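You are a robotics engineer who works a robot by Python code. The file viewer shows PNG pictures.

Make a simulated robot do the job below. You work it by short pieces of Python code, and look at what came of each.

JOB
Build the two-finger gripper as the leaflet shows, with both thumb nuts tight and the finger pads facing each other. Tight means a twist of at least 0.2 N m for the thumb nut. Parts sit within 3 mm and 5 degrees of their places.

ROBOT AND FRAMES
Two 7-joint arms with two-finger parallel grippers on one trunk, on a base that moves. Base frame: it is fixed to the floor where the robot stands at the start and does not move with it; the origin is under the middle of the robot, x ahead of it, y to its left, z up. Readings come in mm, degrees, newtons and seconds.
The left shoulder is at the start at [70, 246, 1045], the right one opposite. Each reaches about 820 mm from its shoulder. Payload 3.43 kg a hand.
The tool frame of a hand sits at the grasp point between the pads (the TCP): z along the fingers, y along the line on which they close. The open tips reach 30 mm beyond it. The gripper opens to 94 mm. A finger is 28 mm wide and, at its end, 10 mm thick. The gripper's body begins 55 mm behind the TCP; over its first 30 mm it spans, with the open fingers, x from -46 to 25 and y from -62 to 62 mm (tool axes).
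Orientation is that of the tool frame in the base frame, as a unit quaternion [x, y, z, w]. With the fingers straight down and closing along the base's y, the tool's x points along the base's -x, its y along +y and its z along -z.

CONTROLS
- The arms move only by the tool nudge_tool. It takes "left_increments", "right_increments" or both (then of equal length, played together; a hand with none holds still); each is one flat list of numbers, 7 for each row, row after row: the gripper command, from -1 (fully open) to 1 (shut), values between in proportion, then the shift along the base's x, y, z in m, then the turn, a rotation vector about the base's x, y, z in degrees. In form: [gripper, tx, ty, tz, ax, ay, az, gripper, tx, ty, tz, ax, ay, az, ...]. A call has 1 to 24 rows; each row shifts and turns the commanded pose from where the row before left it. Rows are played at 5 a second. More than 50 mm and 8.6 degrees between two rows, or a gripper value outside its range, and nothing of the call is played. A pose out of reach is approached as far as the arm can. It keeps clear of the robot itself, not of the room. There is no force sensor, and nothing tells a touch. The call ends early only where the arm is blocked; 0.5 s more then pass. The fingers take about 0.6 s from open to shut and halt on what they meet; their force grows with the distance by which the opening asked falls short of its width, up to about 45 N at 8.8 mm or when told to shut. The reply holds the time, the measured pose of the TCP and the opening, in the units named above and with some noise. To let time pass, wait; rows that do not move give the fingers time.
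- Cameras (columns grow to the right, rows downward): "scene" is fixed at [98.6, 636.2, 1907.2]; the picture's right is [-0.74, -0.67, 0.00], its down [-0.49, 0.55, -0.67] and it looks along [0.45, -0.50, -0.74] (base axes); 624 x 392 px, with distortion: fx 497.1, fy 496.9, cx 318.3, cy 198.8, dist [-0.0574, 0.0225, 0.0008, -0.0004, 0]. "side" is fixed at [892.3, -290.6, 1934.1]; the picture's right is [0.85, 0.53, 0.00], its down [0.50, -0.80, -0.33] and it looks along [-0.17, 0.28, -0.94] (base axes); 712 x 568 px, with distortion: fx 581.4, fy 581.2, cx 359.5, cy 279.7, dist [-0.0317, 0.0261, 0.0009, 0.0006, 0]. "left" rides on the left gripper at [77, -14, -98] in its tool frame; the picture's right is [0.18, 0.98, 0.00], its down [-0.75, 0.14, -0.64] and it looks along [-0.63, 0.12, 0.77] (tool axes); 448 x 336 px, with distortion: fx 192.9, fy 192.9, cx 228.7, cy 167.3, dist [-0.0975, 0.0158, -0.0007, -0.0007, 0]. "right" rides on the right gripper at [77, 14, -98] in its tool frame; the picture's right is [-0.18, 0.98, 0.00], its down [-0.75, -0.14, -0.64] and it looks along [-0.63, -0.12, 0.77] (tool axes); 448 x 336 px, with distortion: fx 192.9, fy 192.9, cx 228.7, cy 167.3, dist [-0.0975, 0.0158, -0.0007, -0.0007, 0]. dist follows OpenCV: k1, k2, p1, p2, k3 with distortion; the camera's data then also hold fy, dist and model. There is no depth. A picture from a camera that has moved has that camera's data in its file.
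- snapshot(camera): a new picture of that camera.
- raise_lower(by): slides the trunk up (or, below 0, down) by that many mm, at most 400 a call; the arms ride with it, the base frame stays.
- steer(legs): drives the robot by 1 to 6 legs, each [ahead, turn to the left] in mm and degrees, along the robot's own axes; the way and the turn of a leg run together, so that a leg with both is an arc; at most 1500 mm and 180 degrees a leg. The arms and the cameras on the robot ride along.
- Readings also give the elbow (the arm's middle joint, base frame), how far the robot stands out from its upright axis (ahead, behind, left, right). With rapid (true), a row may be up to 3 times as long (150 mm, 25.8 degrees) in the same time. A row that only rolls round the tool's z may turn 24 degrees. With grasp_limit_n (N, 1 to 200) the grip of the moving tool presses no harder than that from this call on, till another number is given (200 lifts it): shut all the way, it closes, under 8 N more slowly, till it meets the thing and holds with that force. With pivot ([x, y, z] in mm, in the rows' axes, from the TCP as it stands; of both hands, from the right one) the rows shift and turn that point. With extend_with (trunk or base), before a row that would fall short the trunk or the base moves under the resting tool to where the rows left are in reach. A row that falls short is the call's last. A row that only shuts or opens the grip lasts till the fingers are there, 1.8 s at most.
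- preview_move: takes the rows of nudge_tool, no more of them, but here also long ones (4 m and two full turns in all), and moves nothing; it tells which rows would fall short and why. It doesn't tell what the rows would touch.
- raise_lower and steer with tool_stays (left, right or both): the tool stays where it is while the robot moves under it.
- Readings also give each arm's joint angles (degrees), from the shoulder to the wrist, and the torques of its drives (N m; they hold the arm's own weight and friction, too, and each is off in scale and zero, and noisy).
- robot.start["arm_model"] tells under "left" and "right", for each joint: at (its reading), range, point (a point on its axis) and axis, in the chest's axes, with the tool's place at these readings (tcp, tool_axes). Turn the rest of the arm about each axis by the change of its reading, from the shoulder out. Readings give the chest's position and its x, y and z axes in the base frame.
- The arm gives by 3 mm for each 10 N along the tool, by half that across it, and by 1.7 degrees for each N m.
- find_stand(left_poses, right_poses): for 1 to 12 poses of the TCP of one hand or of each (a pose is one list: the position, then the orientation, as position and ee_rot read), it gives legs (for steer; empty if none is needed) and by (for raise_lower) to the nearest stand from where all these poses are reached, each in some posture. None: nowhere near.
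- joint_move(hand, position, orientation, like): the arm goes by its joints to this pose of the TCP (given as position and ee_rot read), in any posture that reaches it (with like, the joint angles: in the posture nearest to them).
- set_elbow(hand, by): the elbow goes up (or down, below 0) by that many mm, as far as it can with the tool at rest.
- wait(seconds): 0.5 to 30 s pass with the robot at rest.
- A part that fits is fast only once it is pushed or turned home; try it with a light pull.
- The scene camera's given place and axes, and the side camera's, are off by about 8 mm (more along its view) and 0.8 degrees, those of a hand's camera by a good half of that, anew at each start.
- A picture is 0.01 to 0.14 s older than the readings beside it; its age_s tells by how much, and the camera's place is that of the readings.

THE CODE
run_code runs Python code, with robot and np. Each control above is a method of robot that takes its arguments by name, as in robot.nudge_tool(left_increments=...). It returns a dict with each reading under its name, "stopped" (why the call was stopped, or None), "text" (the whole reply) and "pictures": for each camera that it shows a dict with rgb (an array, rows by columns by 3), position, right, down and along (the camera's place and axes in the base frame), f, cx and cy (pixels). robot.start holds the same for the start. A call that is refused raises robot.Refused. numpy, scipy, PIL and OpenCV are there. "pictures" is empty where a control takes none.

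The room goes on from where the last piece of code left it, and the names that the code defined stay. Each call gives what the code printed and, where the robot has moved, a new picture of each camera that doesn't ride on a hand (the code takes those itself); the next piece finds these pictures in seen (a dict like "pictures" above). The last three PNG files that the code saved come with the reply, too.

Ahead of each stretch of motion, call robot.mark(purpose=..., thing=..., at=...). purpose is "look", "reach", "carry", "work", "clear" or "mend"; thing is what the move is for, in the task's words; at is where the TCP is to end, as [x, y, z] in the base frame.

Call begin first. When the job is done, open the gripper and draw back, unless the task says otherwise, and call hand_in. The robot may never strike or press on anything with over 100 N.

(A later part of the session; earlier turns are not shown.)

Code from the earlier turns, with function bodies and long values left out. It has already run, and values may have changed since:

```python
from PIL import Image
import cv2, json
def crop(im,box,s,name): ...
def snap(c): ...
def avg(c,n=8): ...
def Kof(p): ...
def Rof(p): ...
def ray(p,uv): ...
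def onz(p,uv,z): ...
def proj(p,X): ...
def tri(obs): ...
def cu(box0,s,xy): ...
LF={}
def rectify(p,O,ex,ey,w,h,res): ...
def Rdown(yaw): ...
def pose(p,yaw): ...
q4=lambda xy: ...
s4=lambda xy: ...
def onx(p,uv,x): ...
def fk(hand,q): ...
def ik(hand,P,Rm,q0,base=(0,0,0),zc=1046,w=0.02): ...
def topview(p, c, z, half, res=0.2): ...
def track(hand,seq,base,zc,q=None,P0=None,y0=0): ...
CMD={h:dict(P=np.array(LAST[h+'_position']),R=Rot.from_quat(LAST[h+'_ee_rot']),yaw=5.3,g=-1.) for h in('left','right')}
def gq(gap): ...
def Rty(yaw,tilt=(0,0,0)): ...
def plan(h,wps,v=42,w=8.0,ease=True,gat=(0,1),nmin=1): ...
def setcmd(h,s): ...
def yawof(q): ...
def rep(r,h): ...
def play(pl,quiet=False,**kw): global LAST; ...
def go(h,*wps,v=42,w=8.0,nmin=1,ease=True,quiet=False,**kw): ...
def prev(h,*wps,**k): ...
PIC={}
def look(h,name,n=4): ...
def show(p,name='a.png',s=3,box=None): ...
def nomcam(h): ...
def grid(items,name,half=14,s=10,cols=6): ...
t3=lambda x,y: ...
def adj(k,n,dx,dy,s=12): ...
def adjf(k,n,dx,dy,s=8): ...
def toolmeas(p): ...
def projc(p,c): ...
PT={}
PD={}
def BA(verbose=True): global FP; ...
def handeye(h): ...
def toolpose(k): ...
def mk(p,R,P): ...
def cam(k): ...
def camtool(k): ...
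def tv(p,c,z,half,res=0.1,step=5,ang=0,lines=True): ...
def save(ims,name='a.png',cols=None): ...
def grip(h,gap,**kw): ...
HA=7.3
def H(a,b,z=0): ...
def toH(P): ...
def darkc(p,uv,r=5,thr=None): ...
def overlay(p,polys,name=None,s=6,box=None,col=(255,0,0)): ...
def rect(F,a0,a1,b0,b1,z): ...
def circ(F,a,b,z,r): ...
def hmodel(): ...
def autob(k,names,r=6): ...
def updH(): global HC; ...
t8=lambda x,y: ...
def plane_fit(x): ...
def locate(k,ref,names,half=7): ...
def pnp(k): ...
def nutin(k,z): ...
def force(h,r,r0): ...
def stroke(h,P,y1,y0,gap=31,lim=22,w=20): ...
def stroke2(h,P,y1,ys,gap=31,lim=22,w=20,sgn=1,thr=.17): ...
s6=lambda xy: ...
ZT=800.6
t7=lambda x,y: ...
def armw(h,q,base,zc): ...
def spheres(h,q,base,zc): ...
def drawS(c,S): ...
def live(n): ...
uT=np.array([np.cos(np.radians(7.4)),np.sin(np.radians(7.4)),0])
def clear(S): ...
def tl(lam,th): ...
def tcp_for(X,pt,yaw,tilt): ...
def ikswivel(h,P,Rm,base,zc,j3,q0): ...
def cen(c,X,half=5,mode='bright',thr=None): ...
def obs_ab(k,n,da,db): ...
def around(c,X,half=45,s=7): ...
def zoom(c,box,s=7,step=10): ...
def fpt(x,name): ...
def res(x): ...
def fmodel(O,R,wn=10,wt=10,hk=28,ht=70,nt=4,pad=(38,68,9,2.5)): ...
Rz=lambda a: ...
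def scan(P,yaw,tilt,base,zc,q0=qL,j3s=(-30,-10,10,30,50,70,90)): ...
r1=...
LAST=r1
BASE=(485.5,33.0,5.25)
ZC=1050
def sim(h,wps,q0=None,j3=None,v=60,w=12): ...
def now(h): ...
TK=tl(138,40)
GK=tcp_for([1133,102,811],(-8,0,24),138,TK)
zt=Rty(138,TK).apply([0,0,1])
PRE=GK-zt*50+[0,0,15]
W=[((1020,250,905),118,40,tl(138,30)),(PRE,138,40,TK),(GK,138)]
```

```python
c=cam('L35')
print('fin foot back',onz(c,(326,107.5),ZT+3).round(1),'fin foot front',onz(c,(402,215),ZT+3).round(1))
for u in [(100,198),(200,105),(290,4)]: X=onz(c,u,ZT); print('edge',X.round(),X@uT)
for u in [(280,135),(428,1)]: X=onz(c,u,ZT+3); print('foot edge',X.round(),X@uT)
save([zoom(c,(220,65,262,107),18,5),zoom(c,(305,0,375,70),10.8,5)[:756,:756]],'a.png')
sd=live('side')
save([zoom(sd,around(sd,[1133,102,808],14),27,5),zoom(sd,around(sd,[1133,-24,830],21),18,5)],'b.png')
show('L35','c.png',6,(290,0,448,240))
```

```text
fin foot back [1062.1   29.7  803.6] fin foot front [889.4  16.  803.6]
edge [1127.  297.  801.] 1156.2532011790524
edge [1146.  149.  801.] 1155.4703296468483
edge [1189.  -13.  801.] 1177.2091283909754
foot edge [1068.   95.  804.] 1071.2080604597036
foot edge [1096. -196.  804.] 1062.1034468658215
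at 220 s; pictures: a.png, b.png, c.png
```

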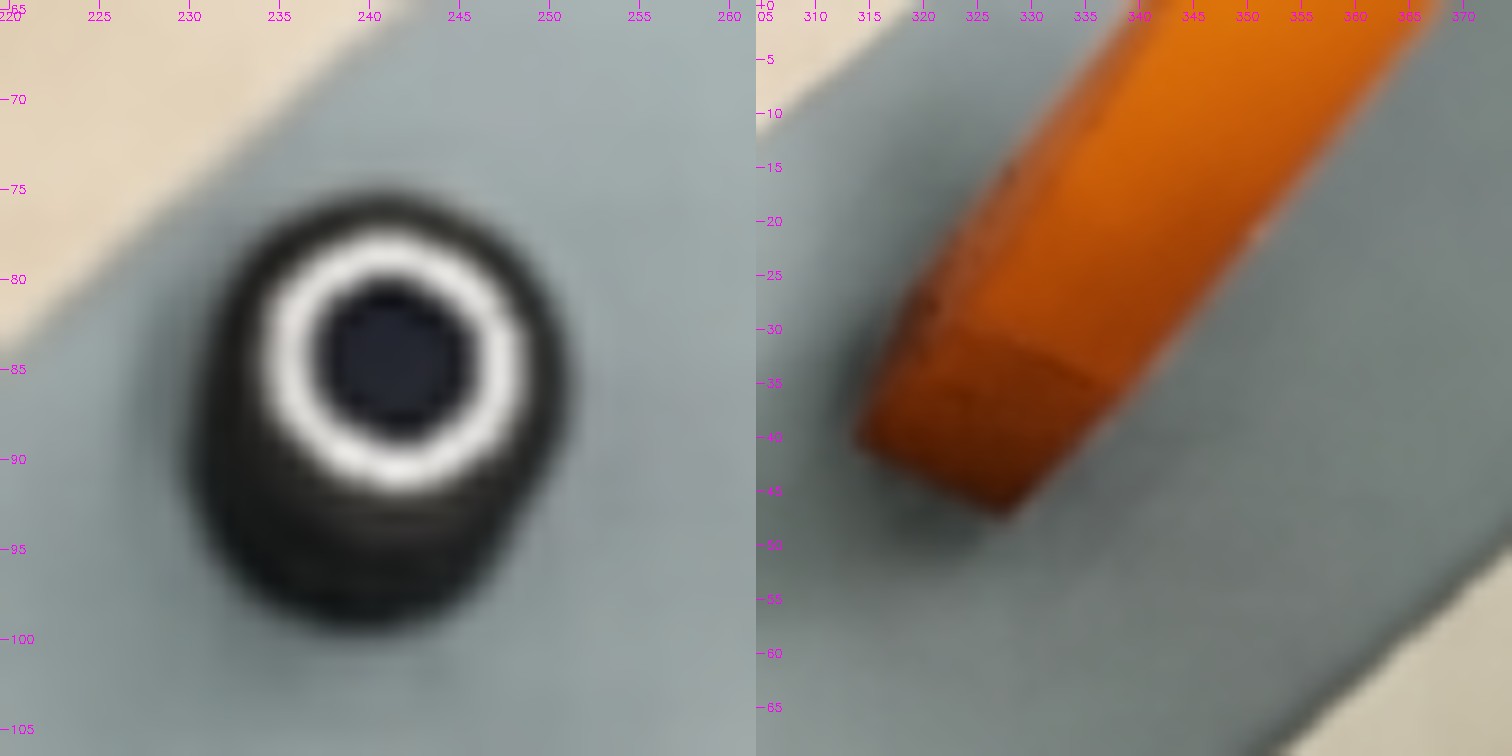

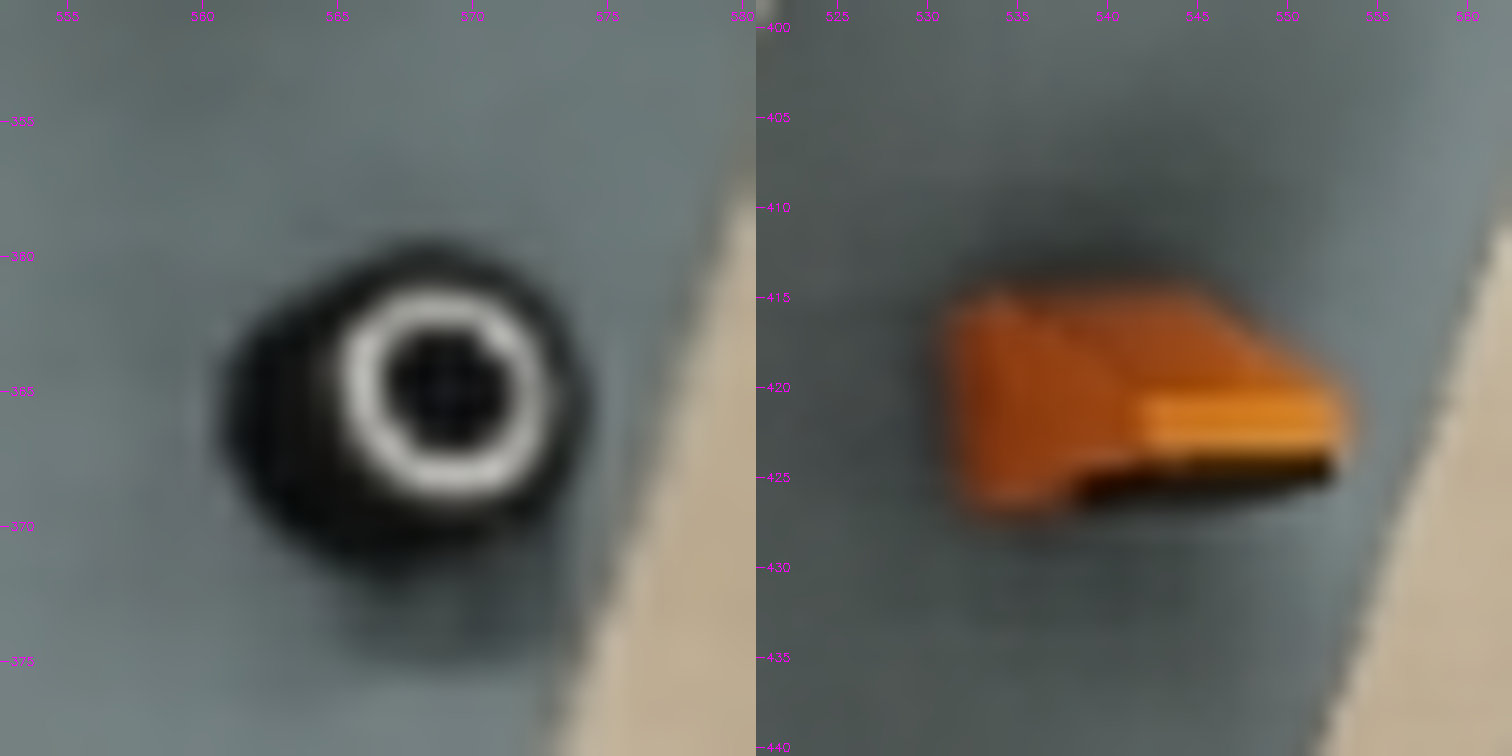

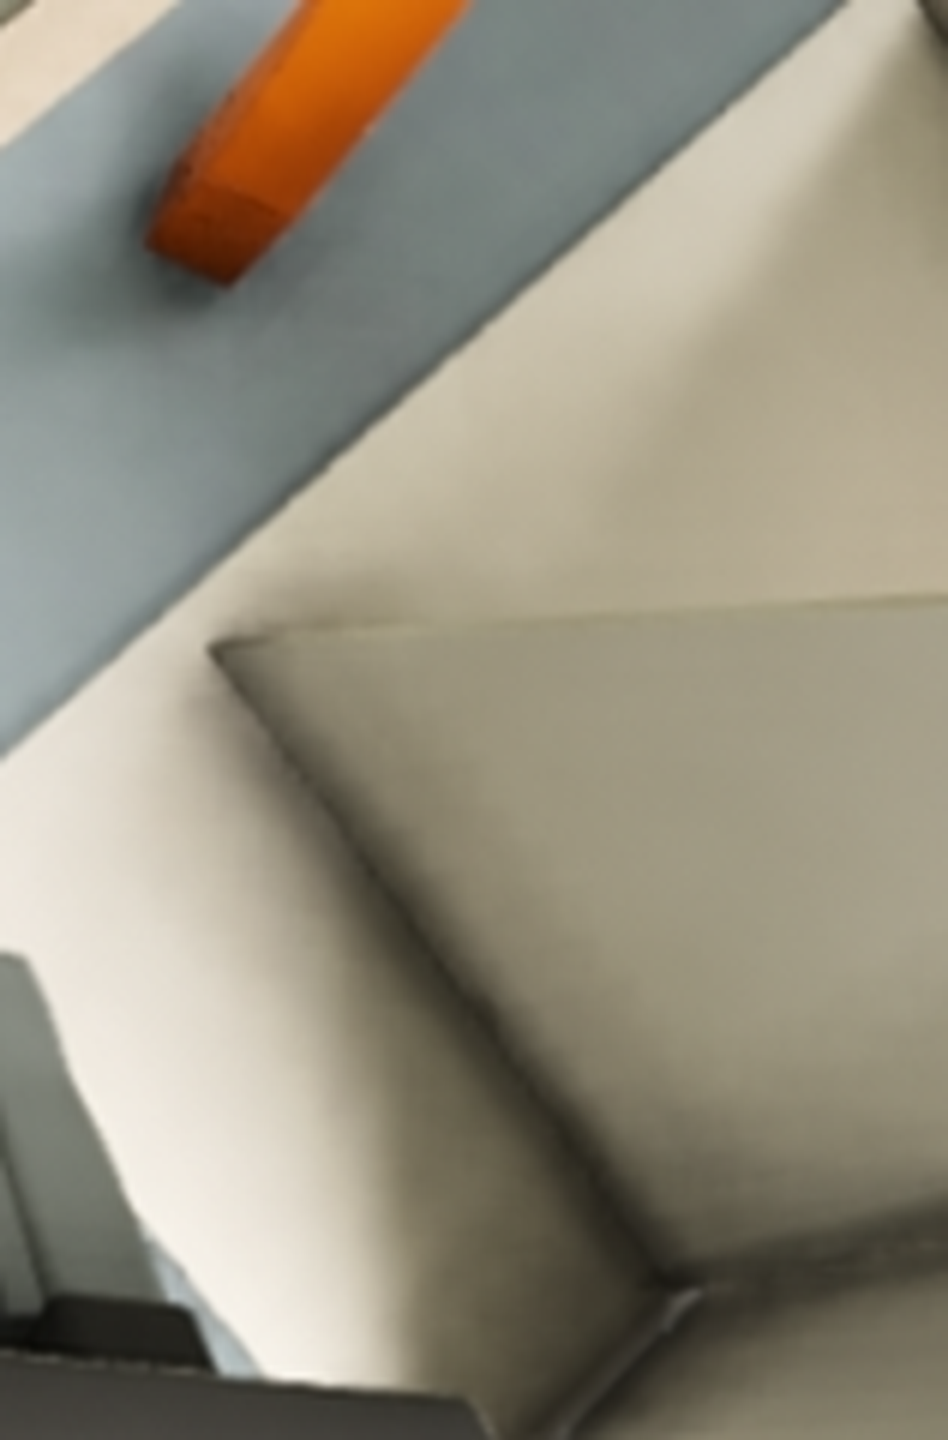

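```python
c=cam('L35')
A=np.array([1062.1,29.7,803.6]);B=np.array([889.4,16,803.6]); dF=(A-B)/np.linalg.norm(A-B); nF=np.cross(dF,[0,0,1])
d=ray(c,(447,99.6)); Xe=c['position']+d*((A-c['position'])@nF)/(d@nF); print('fin edge point',Xe.round())
X,e=tri([(c,(241.4,84.5)),(sd,(568.9,364.9))]); print('ring',X.round(1),e)
def circ(C,r,n=24): return np.array([np.array(C)+r*np.array([np.cos(t),np.sin(t),0]) for t in np.linspace(0,2*np.pi,n+1)])
for h in (14,16,18,20): print(h,onz(c,(241.4,84.5),ZT+h).round(1),onz(sd,(568.9,364.9),ZT+h).round(1))
print('base',onz(c,(239.2,90.6),ZT).round(1))
FO2={'L35':{'bb+':(327.5,47.8),'bb-':(313.3,40.5),'k+':(338.5,36)}}
for n,u in (('b1',(327.5,47.8)),('b2',(313.3,40.5))): print(n,onz(c,u,ZT).round(1))
for n,u in (('t1',(541.8,420.6)),('t2',(552.7,420.2)),('t3',(552.8,423.8)),('t4',(542,424))): print(n,onz(sd,u,ZT+64).round(1))
def kmodel(C,h=16,r=10.5): return [circ(C,r),circ(np.array(C)+[0,0,h],r),circ(np.array(C)+[0,0,h],7)]
C=onz(c,(241.4,84.5),ZT+17)-[0,0,17]
save([overlay(c,kmodel(C,17),None,18,(220,65,262,107)),overlay(sd,kmodel(C,17),None,27,around(sd,[1133,102,808],14))],'a.png')
```

```text
fin edge point [1031.   27.  914.]
ring [1134.3  102.7  815.7] [array([0.4, 0.6]), array([0.4, 0.2])]
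14 [1135.4  102.3  814.6] [1133.8  103.   814.6]
16 [1134.9  103.   816.6] [1133.3  102.3  816.6]
18 [1134.3  103.8  818.6] [1132.9  101.6  818.6]
20 [1133.8  104.5  820.6] [1132.5  100.9  820.6]
base [1134.6  103.3  800.6]
b1 [1119.3  -19.9  800.6]
b2 [1136.1   -9.3  800.6]
t1 [1125.5  -33.4  864.6]
t2 [1142.   -22.2  864.6]
t3 [1145.   -27.9  864.6]
t4 [1128.5  -38.6  864.6]
at 220 s; pictures: a.png
```

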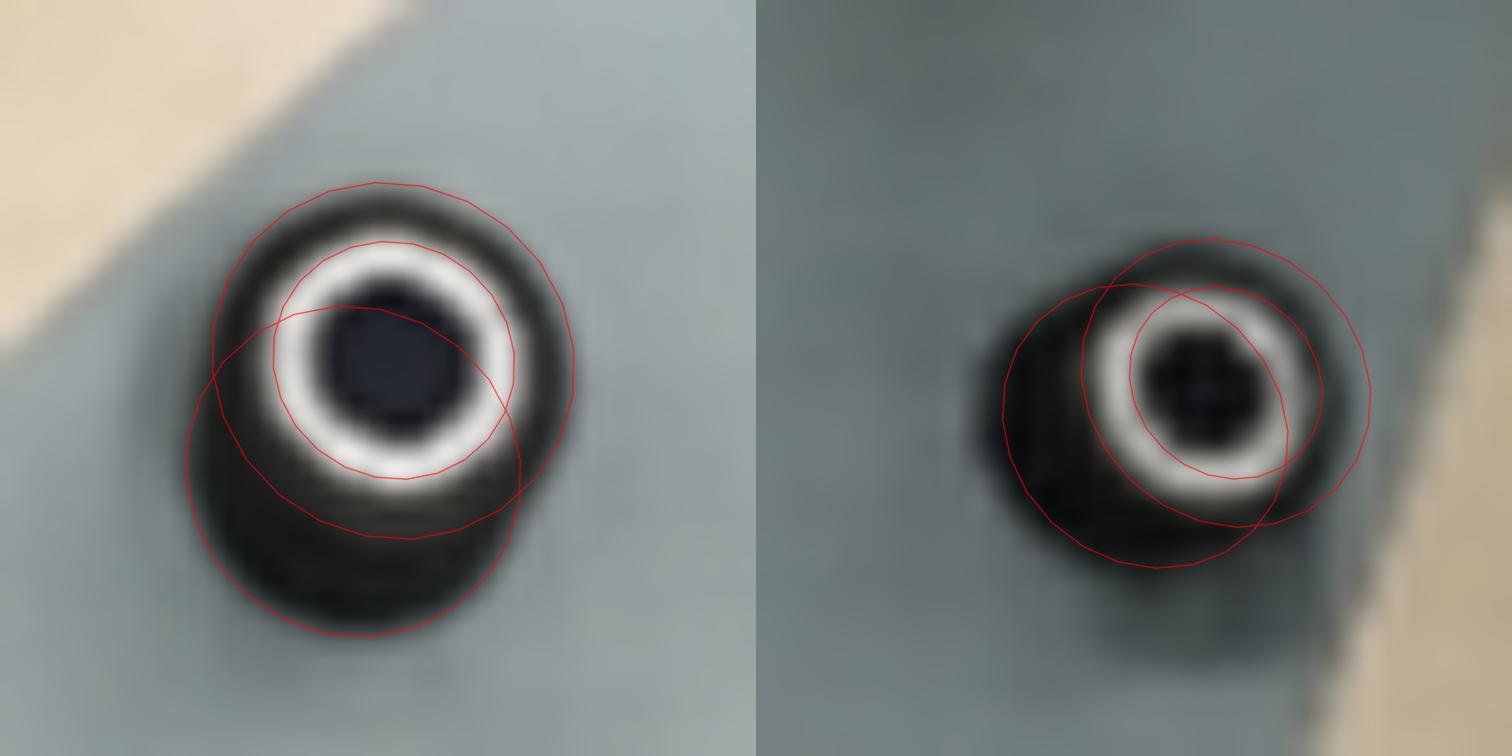

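```python
ct=camtool('L35')
im=rectify(ct,np.array([25,20.15,-45.]),np.array([0,0,1.]),np.array([-1,0,0.]),85,50,.07); im=np.ascontiguousarray(im)
for z in range(-40,41,10): i=int((z+45)/.07); cv2.line(im,(i,0),(i,im.shape[0]),(255,255,0),1); cv2.putText(im,str(z),(i,12),0,.5,(255,0,255),1)
for x in range(-20,21,5): i=int((25-x)/.07); cv2.line(im,(0,i),(im.shape[1],i),(255,255,0),1); cv2.putText(im,str(x),(0,i),0,.5,(255,0,255),1)
Image.fromarray(im).save('a.png')
FIN=np.array([[1062.1,29.7,803.6],[884,15.6,803.6],[1003,25,1016.]])
_u,_v=np.meshgrid(np.linspace(0,1,50),np.linspace(0,1,50)); _m=(_u+_v<=1)
FINP=FIN[0]+_u[_m][:,None]*(FIN[1]-FIN[0])+_v[_m][:,None]*(FIN[2]-FIN[0])
clear0=clear
def clear(S):
    d=np.linalg.norm(S[:,None,:3]-FINP[None],axis=2).min(1)-S[:,3]-2
    return (*clear0(S),d.min().round(),d.argmin())
KN=np.array([1134.6,103.3,ZT]); F2=np.array([1133.0,-23.0,ZT]); A2=-57.3
GK=tcp_for(KN+[0,0,10.8],(-8,0,24),138,TK)
sim('left',[(GK-zt*22+[0,0,8],138,40,TK),(GK,138)],v=25)
```

```text
[1090.  149.  881.  136.] [107.  35.  64.  94.  86.  41.  -2.] 0.0 [41, 18, 48, 98, 95, 21]
[1105.  133.  869.  137.] [105.  31.  65.  89.  87.  40.  -1.] 0.0 [44, 18, 35, 86, 79, 21]
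[1119.  118.  856.  138.] [102.  27.  66.  84.  87.  38.  -1.] 0.0 [39, 15, 22, 73, 65, 21]
[1128.  110.  835.  138.] [99. 24. 66. 80. 87. 37. -1.] 0.0 [41, 15, 14, 52, 57, 21]
at 220 s; pictures: a.png
```

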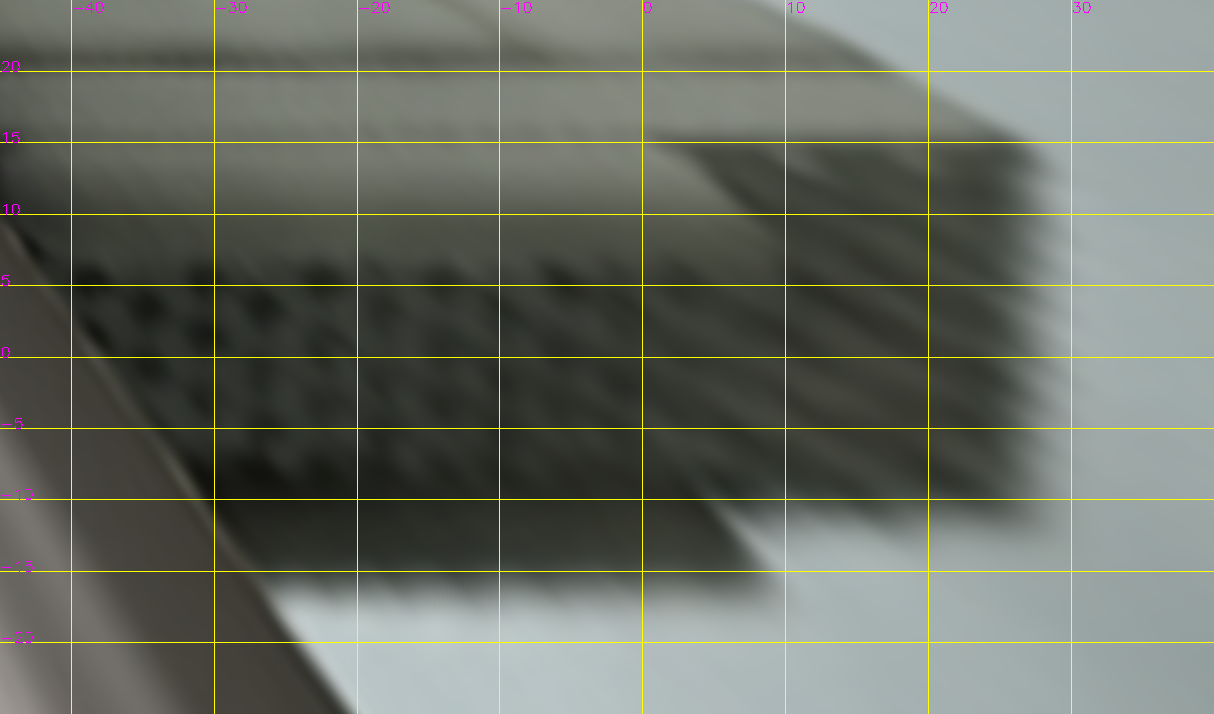

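```python
go('left',(GK-zt*20+[0,0,8],138,36,TK),v=30)
now('left')
look('left','L36',5); c=cam('L36')
overlay(c,kmodel(KN,17,10.25),'a.png',8,(180,70,300,190)); show('L36','b.png',2.5)
```

```text
left t 220.9 cmd [1118.1  118.1  858.2] 138.0 err [ 0.2  1.3 -0.7] [-0.1 -0.3 -0.2] gap 36.4 q [102.2, 27.6, 65.8, 84.4, 87.1, 38.3, -0.9] tq [18.5, -0.09, 10.74, -1.41, -0.17, -0.61, 0.11] 
clear(leaflet,idx,wall,table) [41, 15, 23, 74, 67, 21] elbow [785.5, 418.6, 1095.0]
at 221 s; pictures: scene, side, a.png, b.png
```

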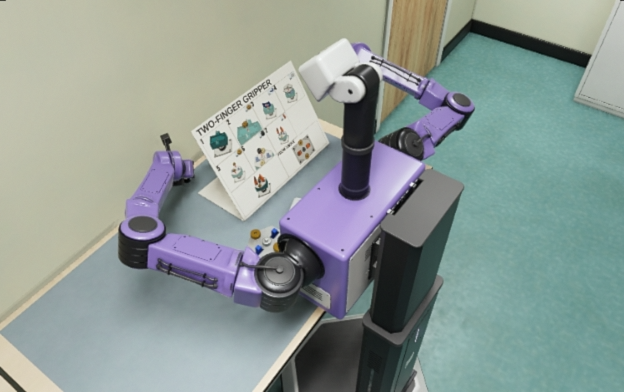

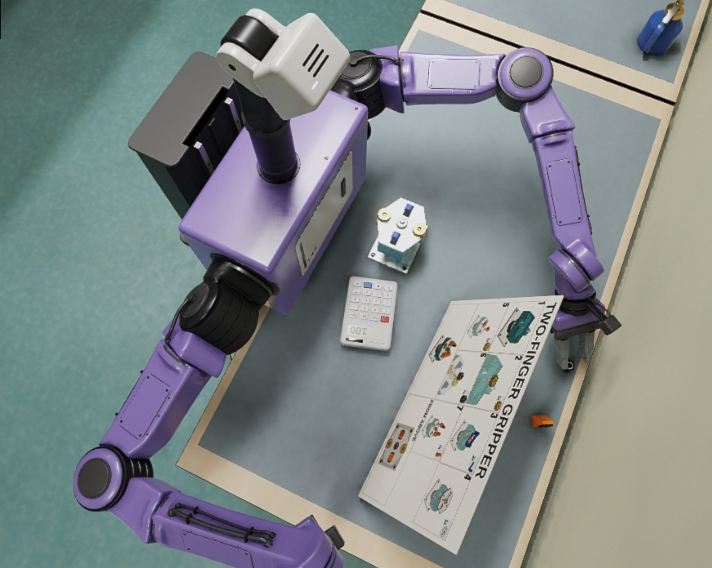

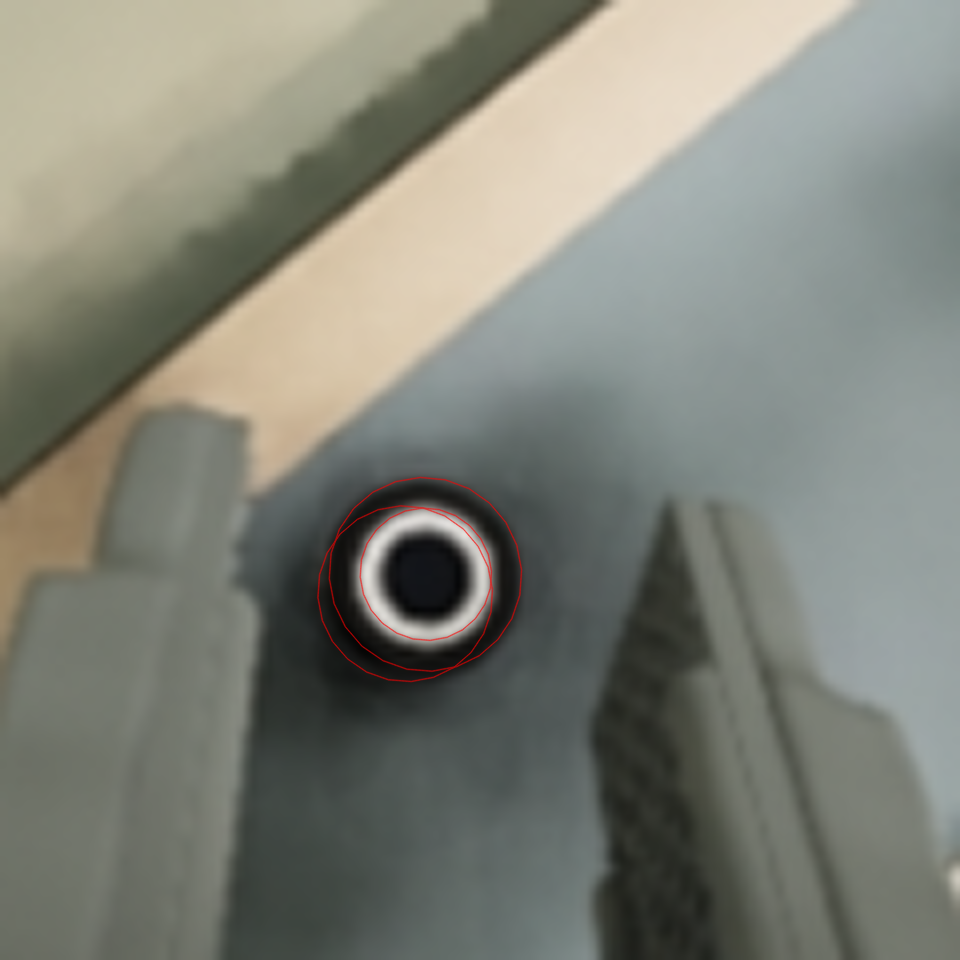

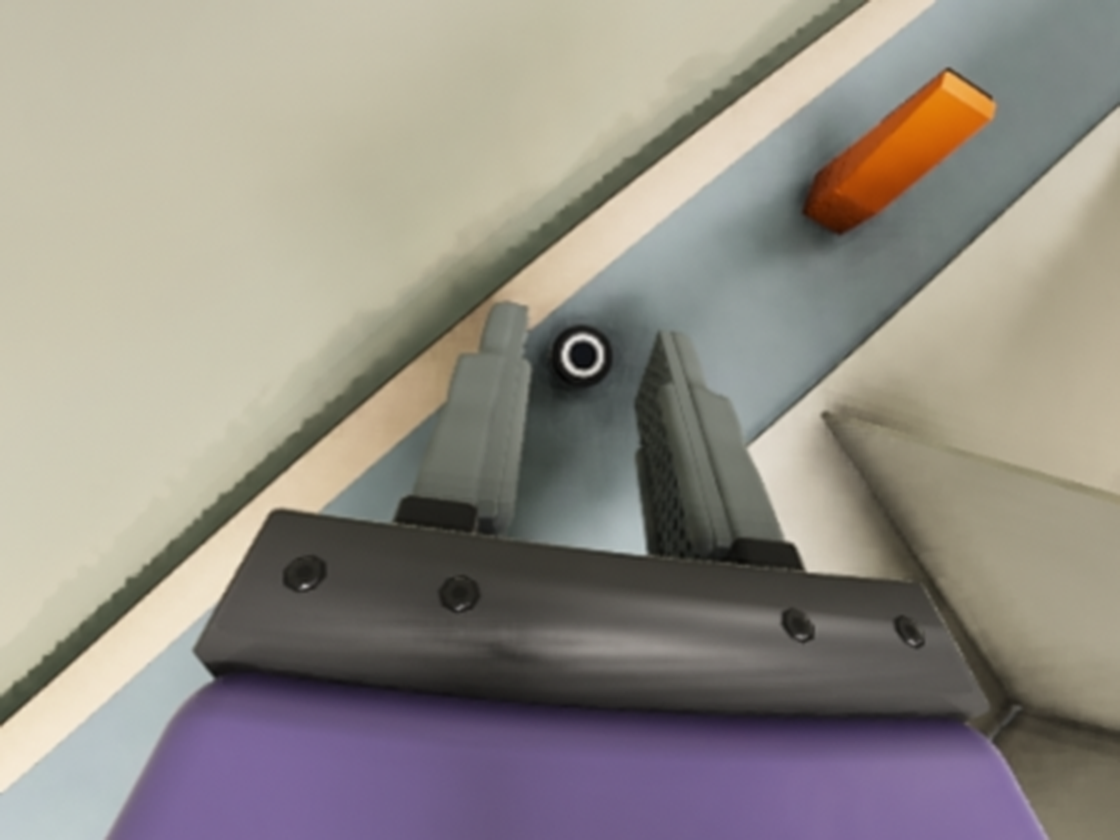

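```python
r0=LAST
GKc=GK+[-.2,-.8,.8]
go('left',(GKc,138,30,TK),v=16)
print('force',force('left',LAST,r0).round(1)); look('left','L37',3)
grip('left',0,grasp_limit_n=45)
look('left','L38',5)
save([overlay(cam(k),kmodel(KN,17,10.25),None,9,(185,110,280,205)) for k in ('L37','L38')],'a.png')
for k in ('L37','L38'):
    R,P=toolpose(k); print(R.inv().apply(KN-P).round(2))
```

```text
left t 221.8 cmd [1127.5  108.7  835.7] 138.0 err [0.  0.7 1. ] [-0.1 -0.3 -0.2] gap 30.5 q [99.1, 24.5, 65.8, 80.2, 87.1, 36.6, -1.2] tq [18.54, -0.72, 10.7, -1.67, -0.2, -0.64, 0.13] 
force [-1.1  0.9  0.7 -0. ]
left t 222.7 cmd [1127.5  108.7  835.7] 138.0 err [0.1 1.7 0.3] [-0.1 -0.3 -0.2] gap 20.8 q [99.0, 24.6, 65.8, 80.2, 87.1, 36.6, -1.3] tq [18.78, -0.7, 10.87, -1.68, -0.05, -0.51, 0.09] 
[-15.39  -0.43  33.26]
[-14.84   0.56  33.64]
at 223 s; pictures: scene, side, a.png
```

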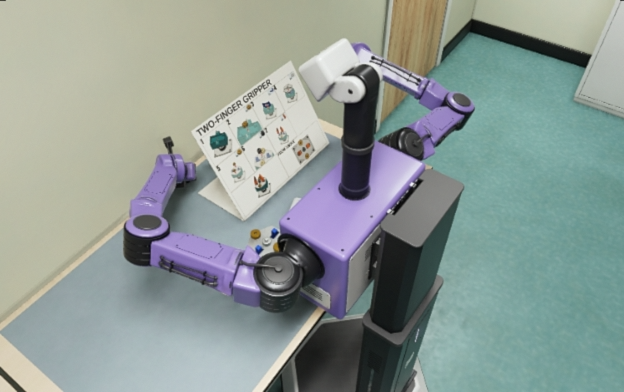

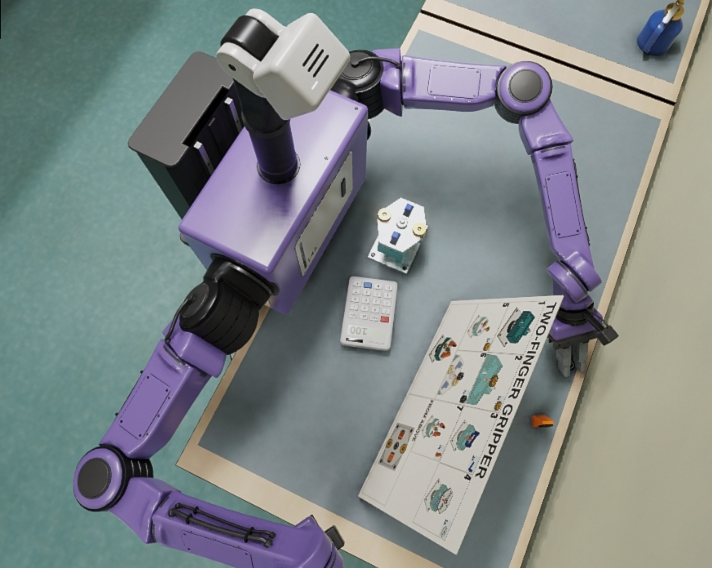

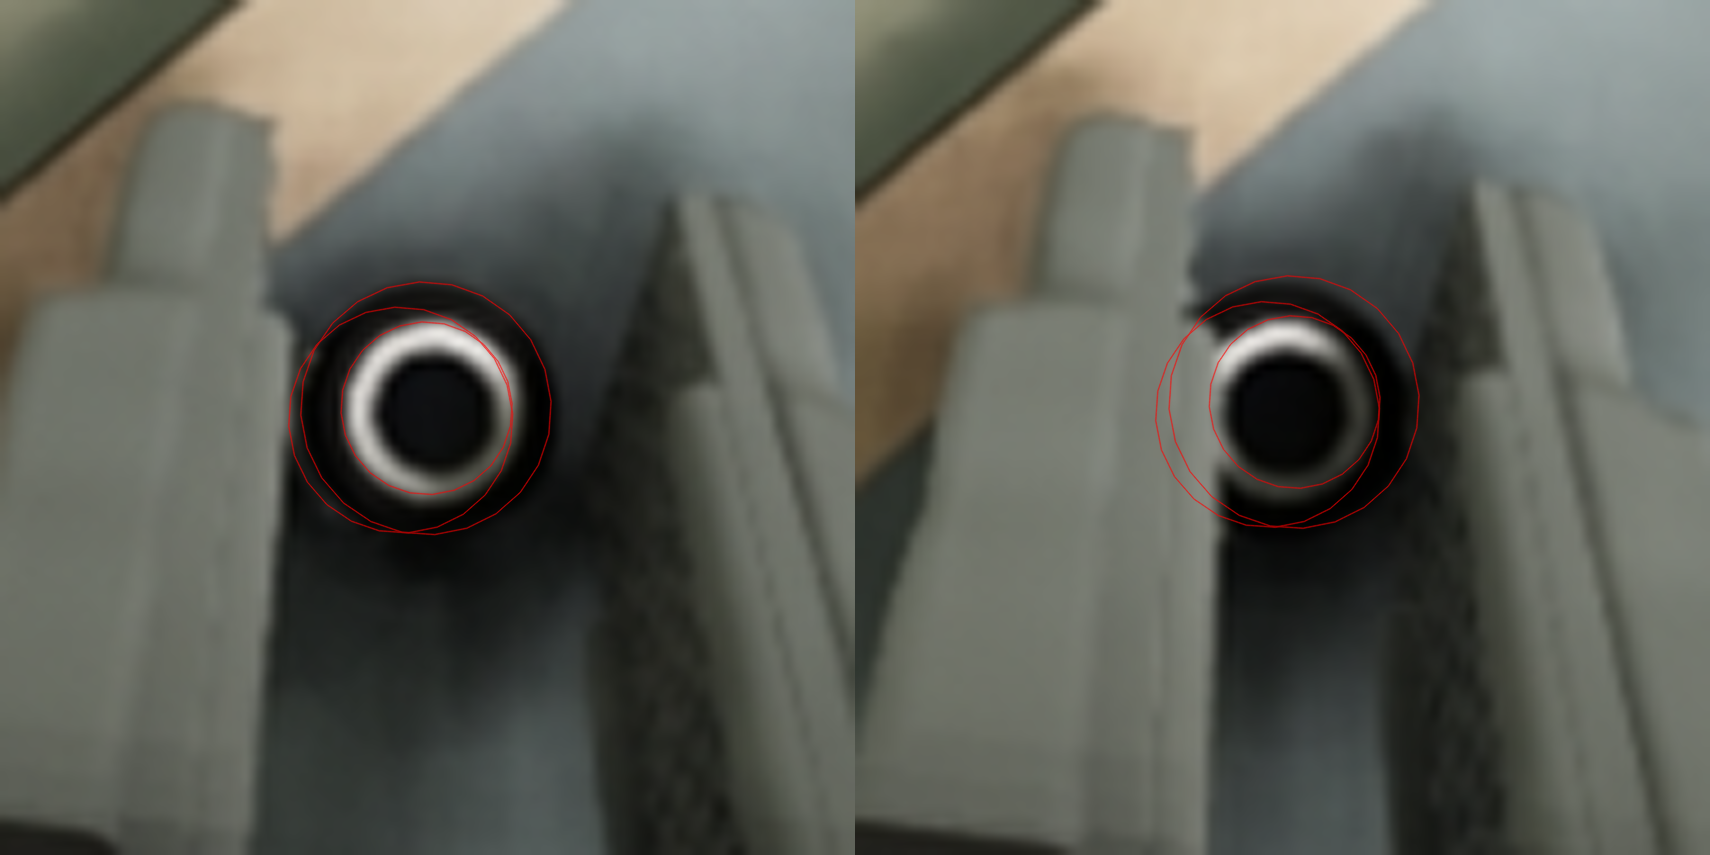

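```python
ct=camtool('L38'); axk=np.array([np.sin(np.radians(40)),0,-np.cos(np.radians(40))])
def onplane(c,uv,P0,n): d=ray(c,uv); return c['position']+d*((np.array(P0)-c['position'])@n)/(d@n)
topk=onplane(ct,(232.3,155.1),np.array([-15.2,0,33.3])+17*axk,axk); KT=topk-17*axk; print('knob base in tool',KT.round(2))
TP=tl(HA,40)
def kpose(z,da=0,db=0): return tcp_for(H(.6+da,.6+db,z),KT,HA,TP)
W=[(GKc-zt*45+[0,0,22],138,None,TK),((1010,255,925),108,None,tl(115,25)),((850,235,975),50,None,tl(50,22)),(kpose(42)+[12,3,0],HA+3,None,tl(HA+3,39)),(kpose(32),HA,None,TP)]
sim('left',W,v=60,w=14); prev('left',*W,(kpose(12),HA))
```

```text
knob base in tool [-15.38  -0.18  33.15]
[1108.  127.  888.  138.] [106.  30.  66.  88.  87.  41.  -1.] 0.0 [35, 18, 32, 105, 74, 21]
[1082.  160.  901.  130.] [109.  37.  66.  93.  92.  49. -16.] 0.0 [44, 18, 51, 122, 110, 21]
[1055.  195.  910.  122.] [112.  43.  66.  96.  95.  57. -32.] 0.0 [60, 26, 65, 136, 147, 26]
[1029.  230.  919.  114.] [114.  48.  65.  99.  97.  66. -47.] 0.0 [72, 26, 79, 149, 164, 26]
[1002.  254.  927.  105.] [117.  52.  64. 101.  98.  74. -60.] 0.0 [84, 26, 95, 161, 176, 26]
[976. 251. 936.  96.] [120.  53.  64. 104.  98.  79. -69.] 0.0 [79, 26, 116, 171, 167, 26]
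[950. 247. 944.  86.] [122.  54.  64. 107.  98.  84. -79.] 0.0 [85, 26, 137, 181, 167, 26]
[924. 244. 952.  77.] [124.  55.  64. 110.  99.  89. -88.] 0.0 [101, 26, 158, 188, 174, 26]
[897. 241. 960.  67.] [126.  56.  64. 113.  99.  94. -97.] 0.0 [120, 22, 175, 188, 189, 26]
[871. 238. 968.  58.] [ 127.   57.   64.  115.  100.   99. -106.] 0.0 [120, 22, 189, 188, 201, 22]
[845. 232. 975.  48.] [ 128.   57.   65.  118.  101.  103. -115.] 0.0 [123, 22, 203, 188, 198, 22]
[822. 216. 973.  40.] [ 127.   55.   66.  120.  104.  105. -120.] 0.0 [119, 22, 213, 188, 188, 22]
[798. 199. 971.  32.] [ 126.   52.   67.  121.  106.  106. -125.] 0.0 [123, 22, 224, 188, 182, 22]
[774. 183. 968.  24.] [ 124.   49.   69.  123.  109.  107. -130.] 0.0 [130, 19, 236, 188, 181, 22]
[751. 167. 966.  15.] [ 122.   46.   70.  124.  112.  107. -134.] 0.0 [129, 15, 248, 188, 182, 19]
[724. 154. 955.   7.] [ 119.   43.   71.  126.  114.  106. -138.] 0.0 [124, 15, 266, 172, 173, 15]
every row is in reach
at 223 s; pictures: scene, side
```

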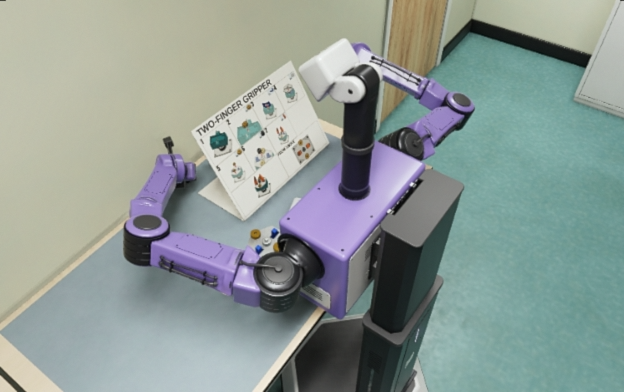

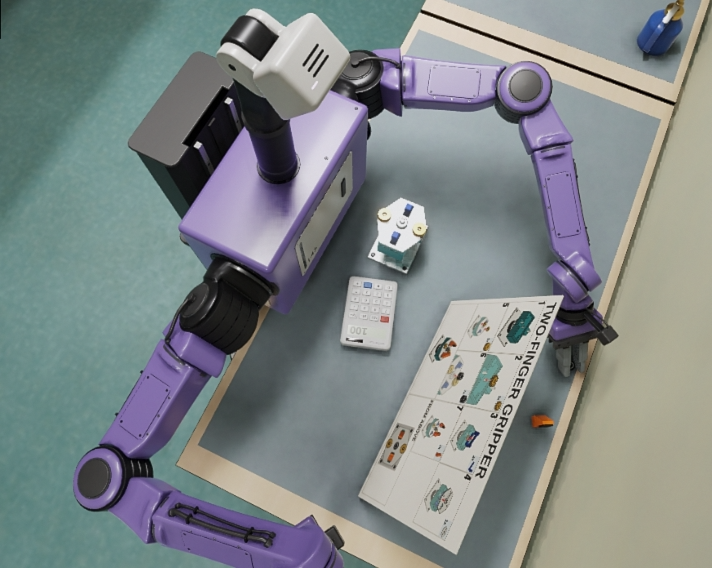

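```python
robot.mark(purpose='carry',thing='knob',at=kpose(14).round().tolist())
go('left',*W,v=40,w=8.2); now('left')
look('left','L39',6); c=cam('L39'); show('L39','b.png',3)
save([tv(c,PT[n],PT[n][2],10,.05,step=2,ang=HA) for n in ['studN','studF','blue','red','bNL','bNR']],'a.png',3)
```

```text
left t 229.4 cmd [724.2 154.  955.2] 7.3 err [ 0.2  2.2 -1.1] [-0.3  0.2 -0.4] gap 20.8 q [119.5, 42.8, 70.8, 126.5, 114.2, 106.2, -138.5] tq [12.26, -1.35, 9.32, -2.15, 0.48, 0.57, 0.05] 
clear(leaflet,idx,wall,table) [124, 15, 266, 171, 174, 15] elbow [720.7, 478.3, 1155.3]
at 229 s; pictures: scene, side, b.png, a.png
```

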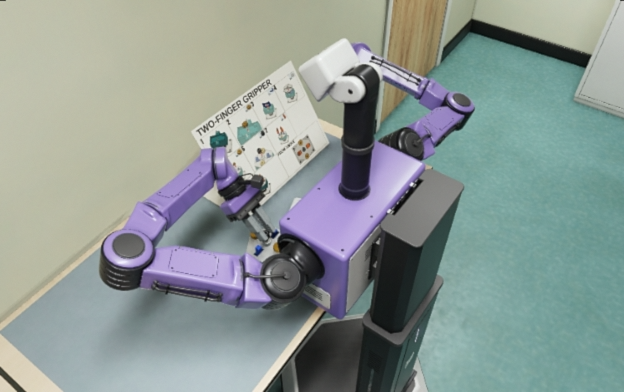

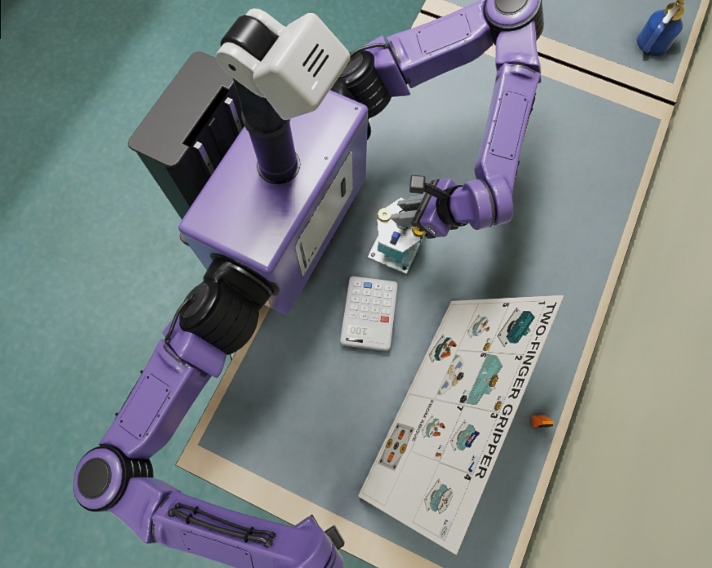

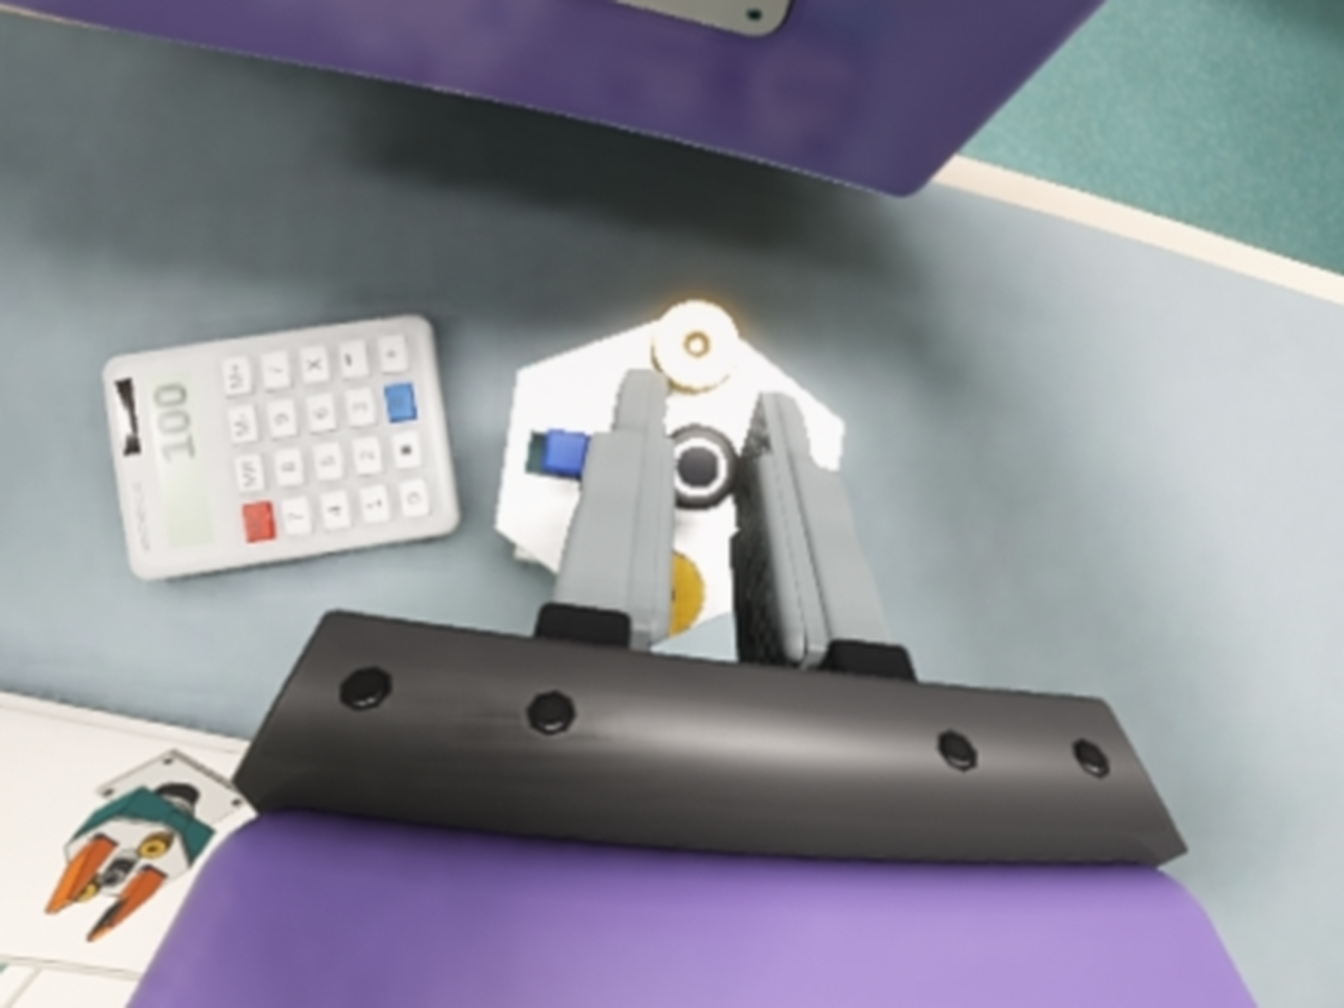

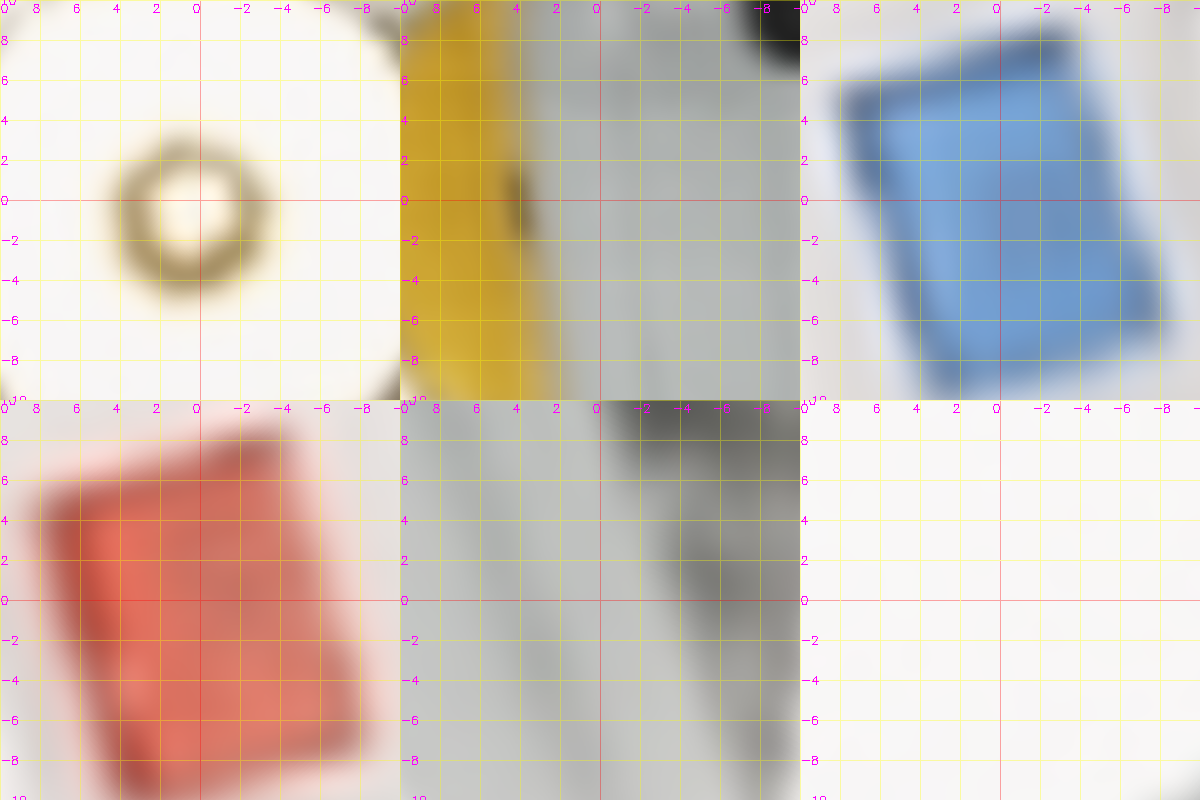

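```python
for n,d in dict(studN=(-.5,.3),blue=(-.6,-.4),red=(-.9,-.3)).items(): obs_ab('L39',n,*d)
pnp('L39');print(PD['L39'].round(2),PIC['L39']['res'])
R,P=toolpose('L39'); print('true-cmd',(P-CMD['left']['P']).round(2),np.degrees((R*CMD['left']['R'].inv()).as_rotvec()).round(2),'knob base',toH(P+R.apply(KT)).round(2))
c=cam('L39'); Kb=P+R.apply(KT)
save([tv(c,H(.3,-32.4),H(0,0,22.3)[2],15,.05,step=2,ang=HA),tv(c,Kb,Kb[2]+17,15,.05,step=2,ang=HA)],'a.png')
e1=(LF['TR']-LF['TL']);e1/=np.linalg.norm(e1);e2=LF['BL']-LF['TL'];e2-=e1*(e2@e1);e2/=np.linalg.norm(e2)
Image.fromarray(rectify(c,LF['TL']+50*e1+195*e2,e1,e2,120,110,.12)).save('b.png')
```

```text
[ 0.44 -0.03 -0.29  0.04 -0.02  0.05] {'studN': [-0.2, -0.1], 'blue': [0.2, 0.0], 'red': [0.0, 0.2]}
true-cmd [ 0.23  1.6  -1.  ] [-0.25  0.13 -0.28] knob base [ 0.93  2.06 31.02]
at 229 s; pictures: a.png, b.png
```

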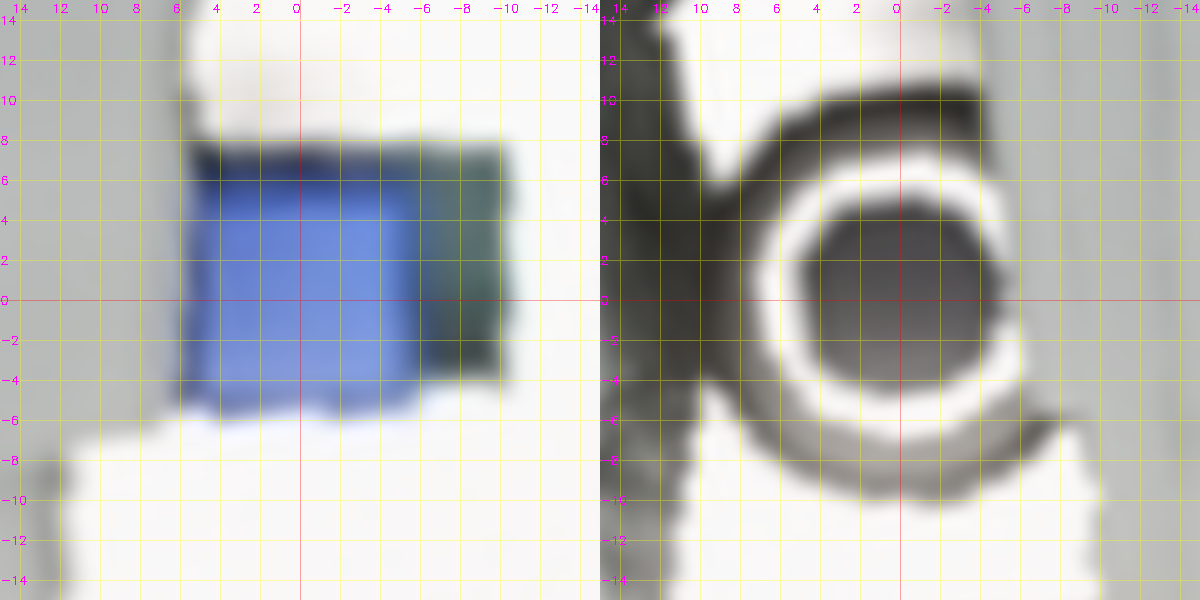

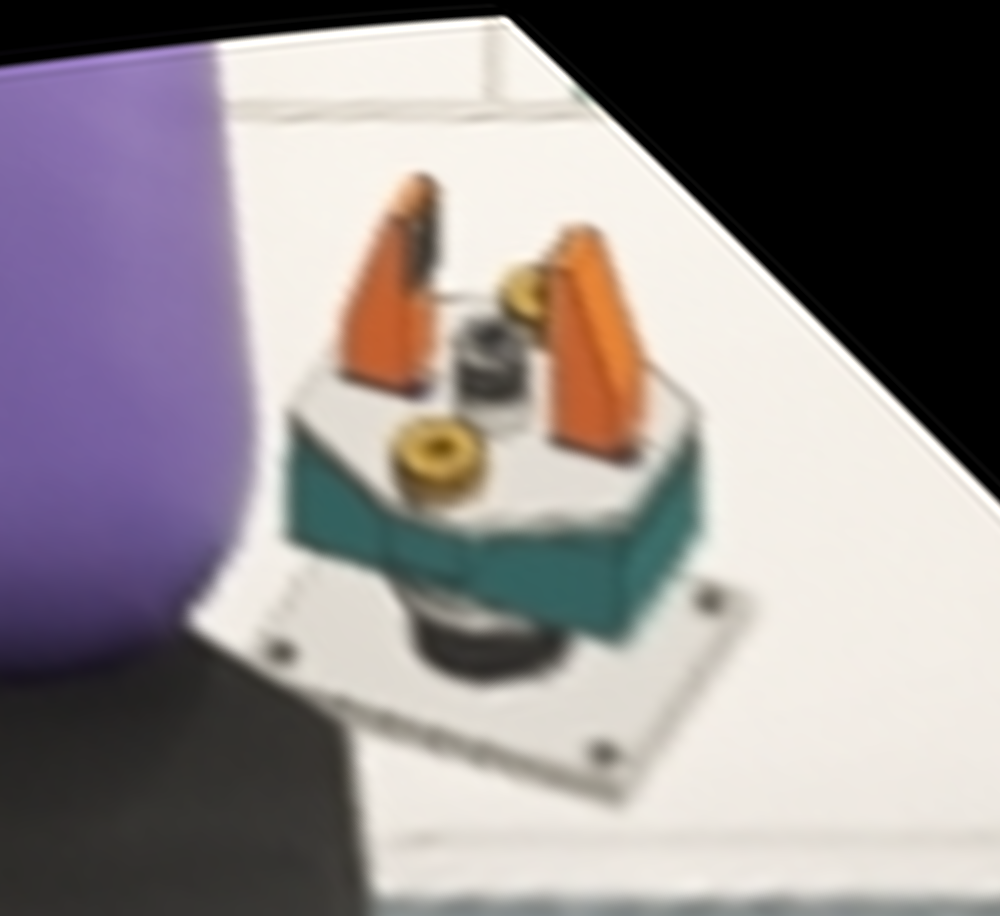

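```python
r0=LAST
kp=lambda z: kpose(z+1.0,-.7,-1.4)
go('left',(kp(24),HA),(kp(17),HA),v=5)
print('force',force('left',LAST,r0).round(1))
def knobcheck(name,show_=True):
    look('left',name,5)
    locate(name,'L39',['studN','blue','red'],half=6)
    R,P=toolpose(name); Kb=P+R.apply(KT); print(name,'knob base',toH(Kb).round(2),'rot err',np.degrees((R*CMD['left']['R'].inv()).as_rotvec()).round(2))
    c=cam(name)
    save([tv(c,Kb,Kb[2]+17,15,.04,step=2,ang=HA),zoom(c,(170,95,295,220),6)],'a.png')
knobcheck('L40')
```

```text
left t 230.5 cmd [723.6 152.5 941.2] 7.3 err [ 0.4  1.7 -1.3] [-0.2  0.2 -0.5] gap 20.8 q [118.1, 42.3, 69.8, 126.8, 113.2, 104.3, -137.9] tq [11.63, -0.38, 8.74, -2.11, 0.23, 0.4, 0.06] 
force [-0.4 -0.5  1.8 -0. ]
L40 knob base [ 0.75  0.94 17.21] rot err [-0.26  0.09 -0.37]
at 230 s; pictures: scene, side, a.png
```

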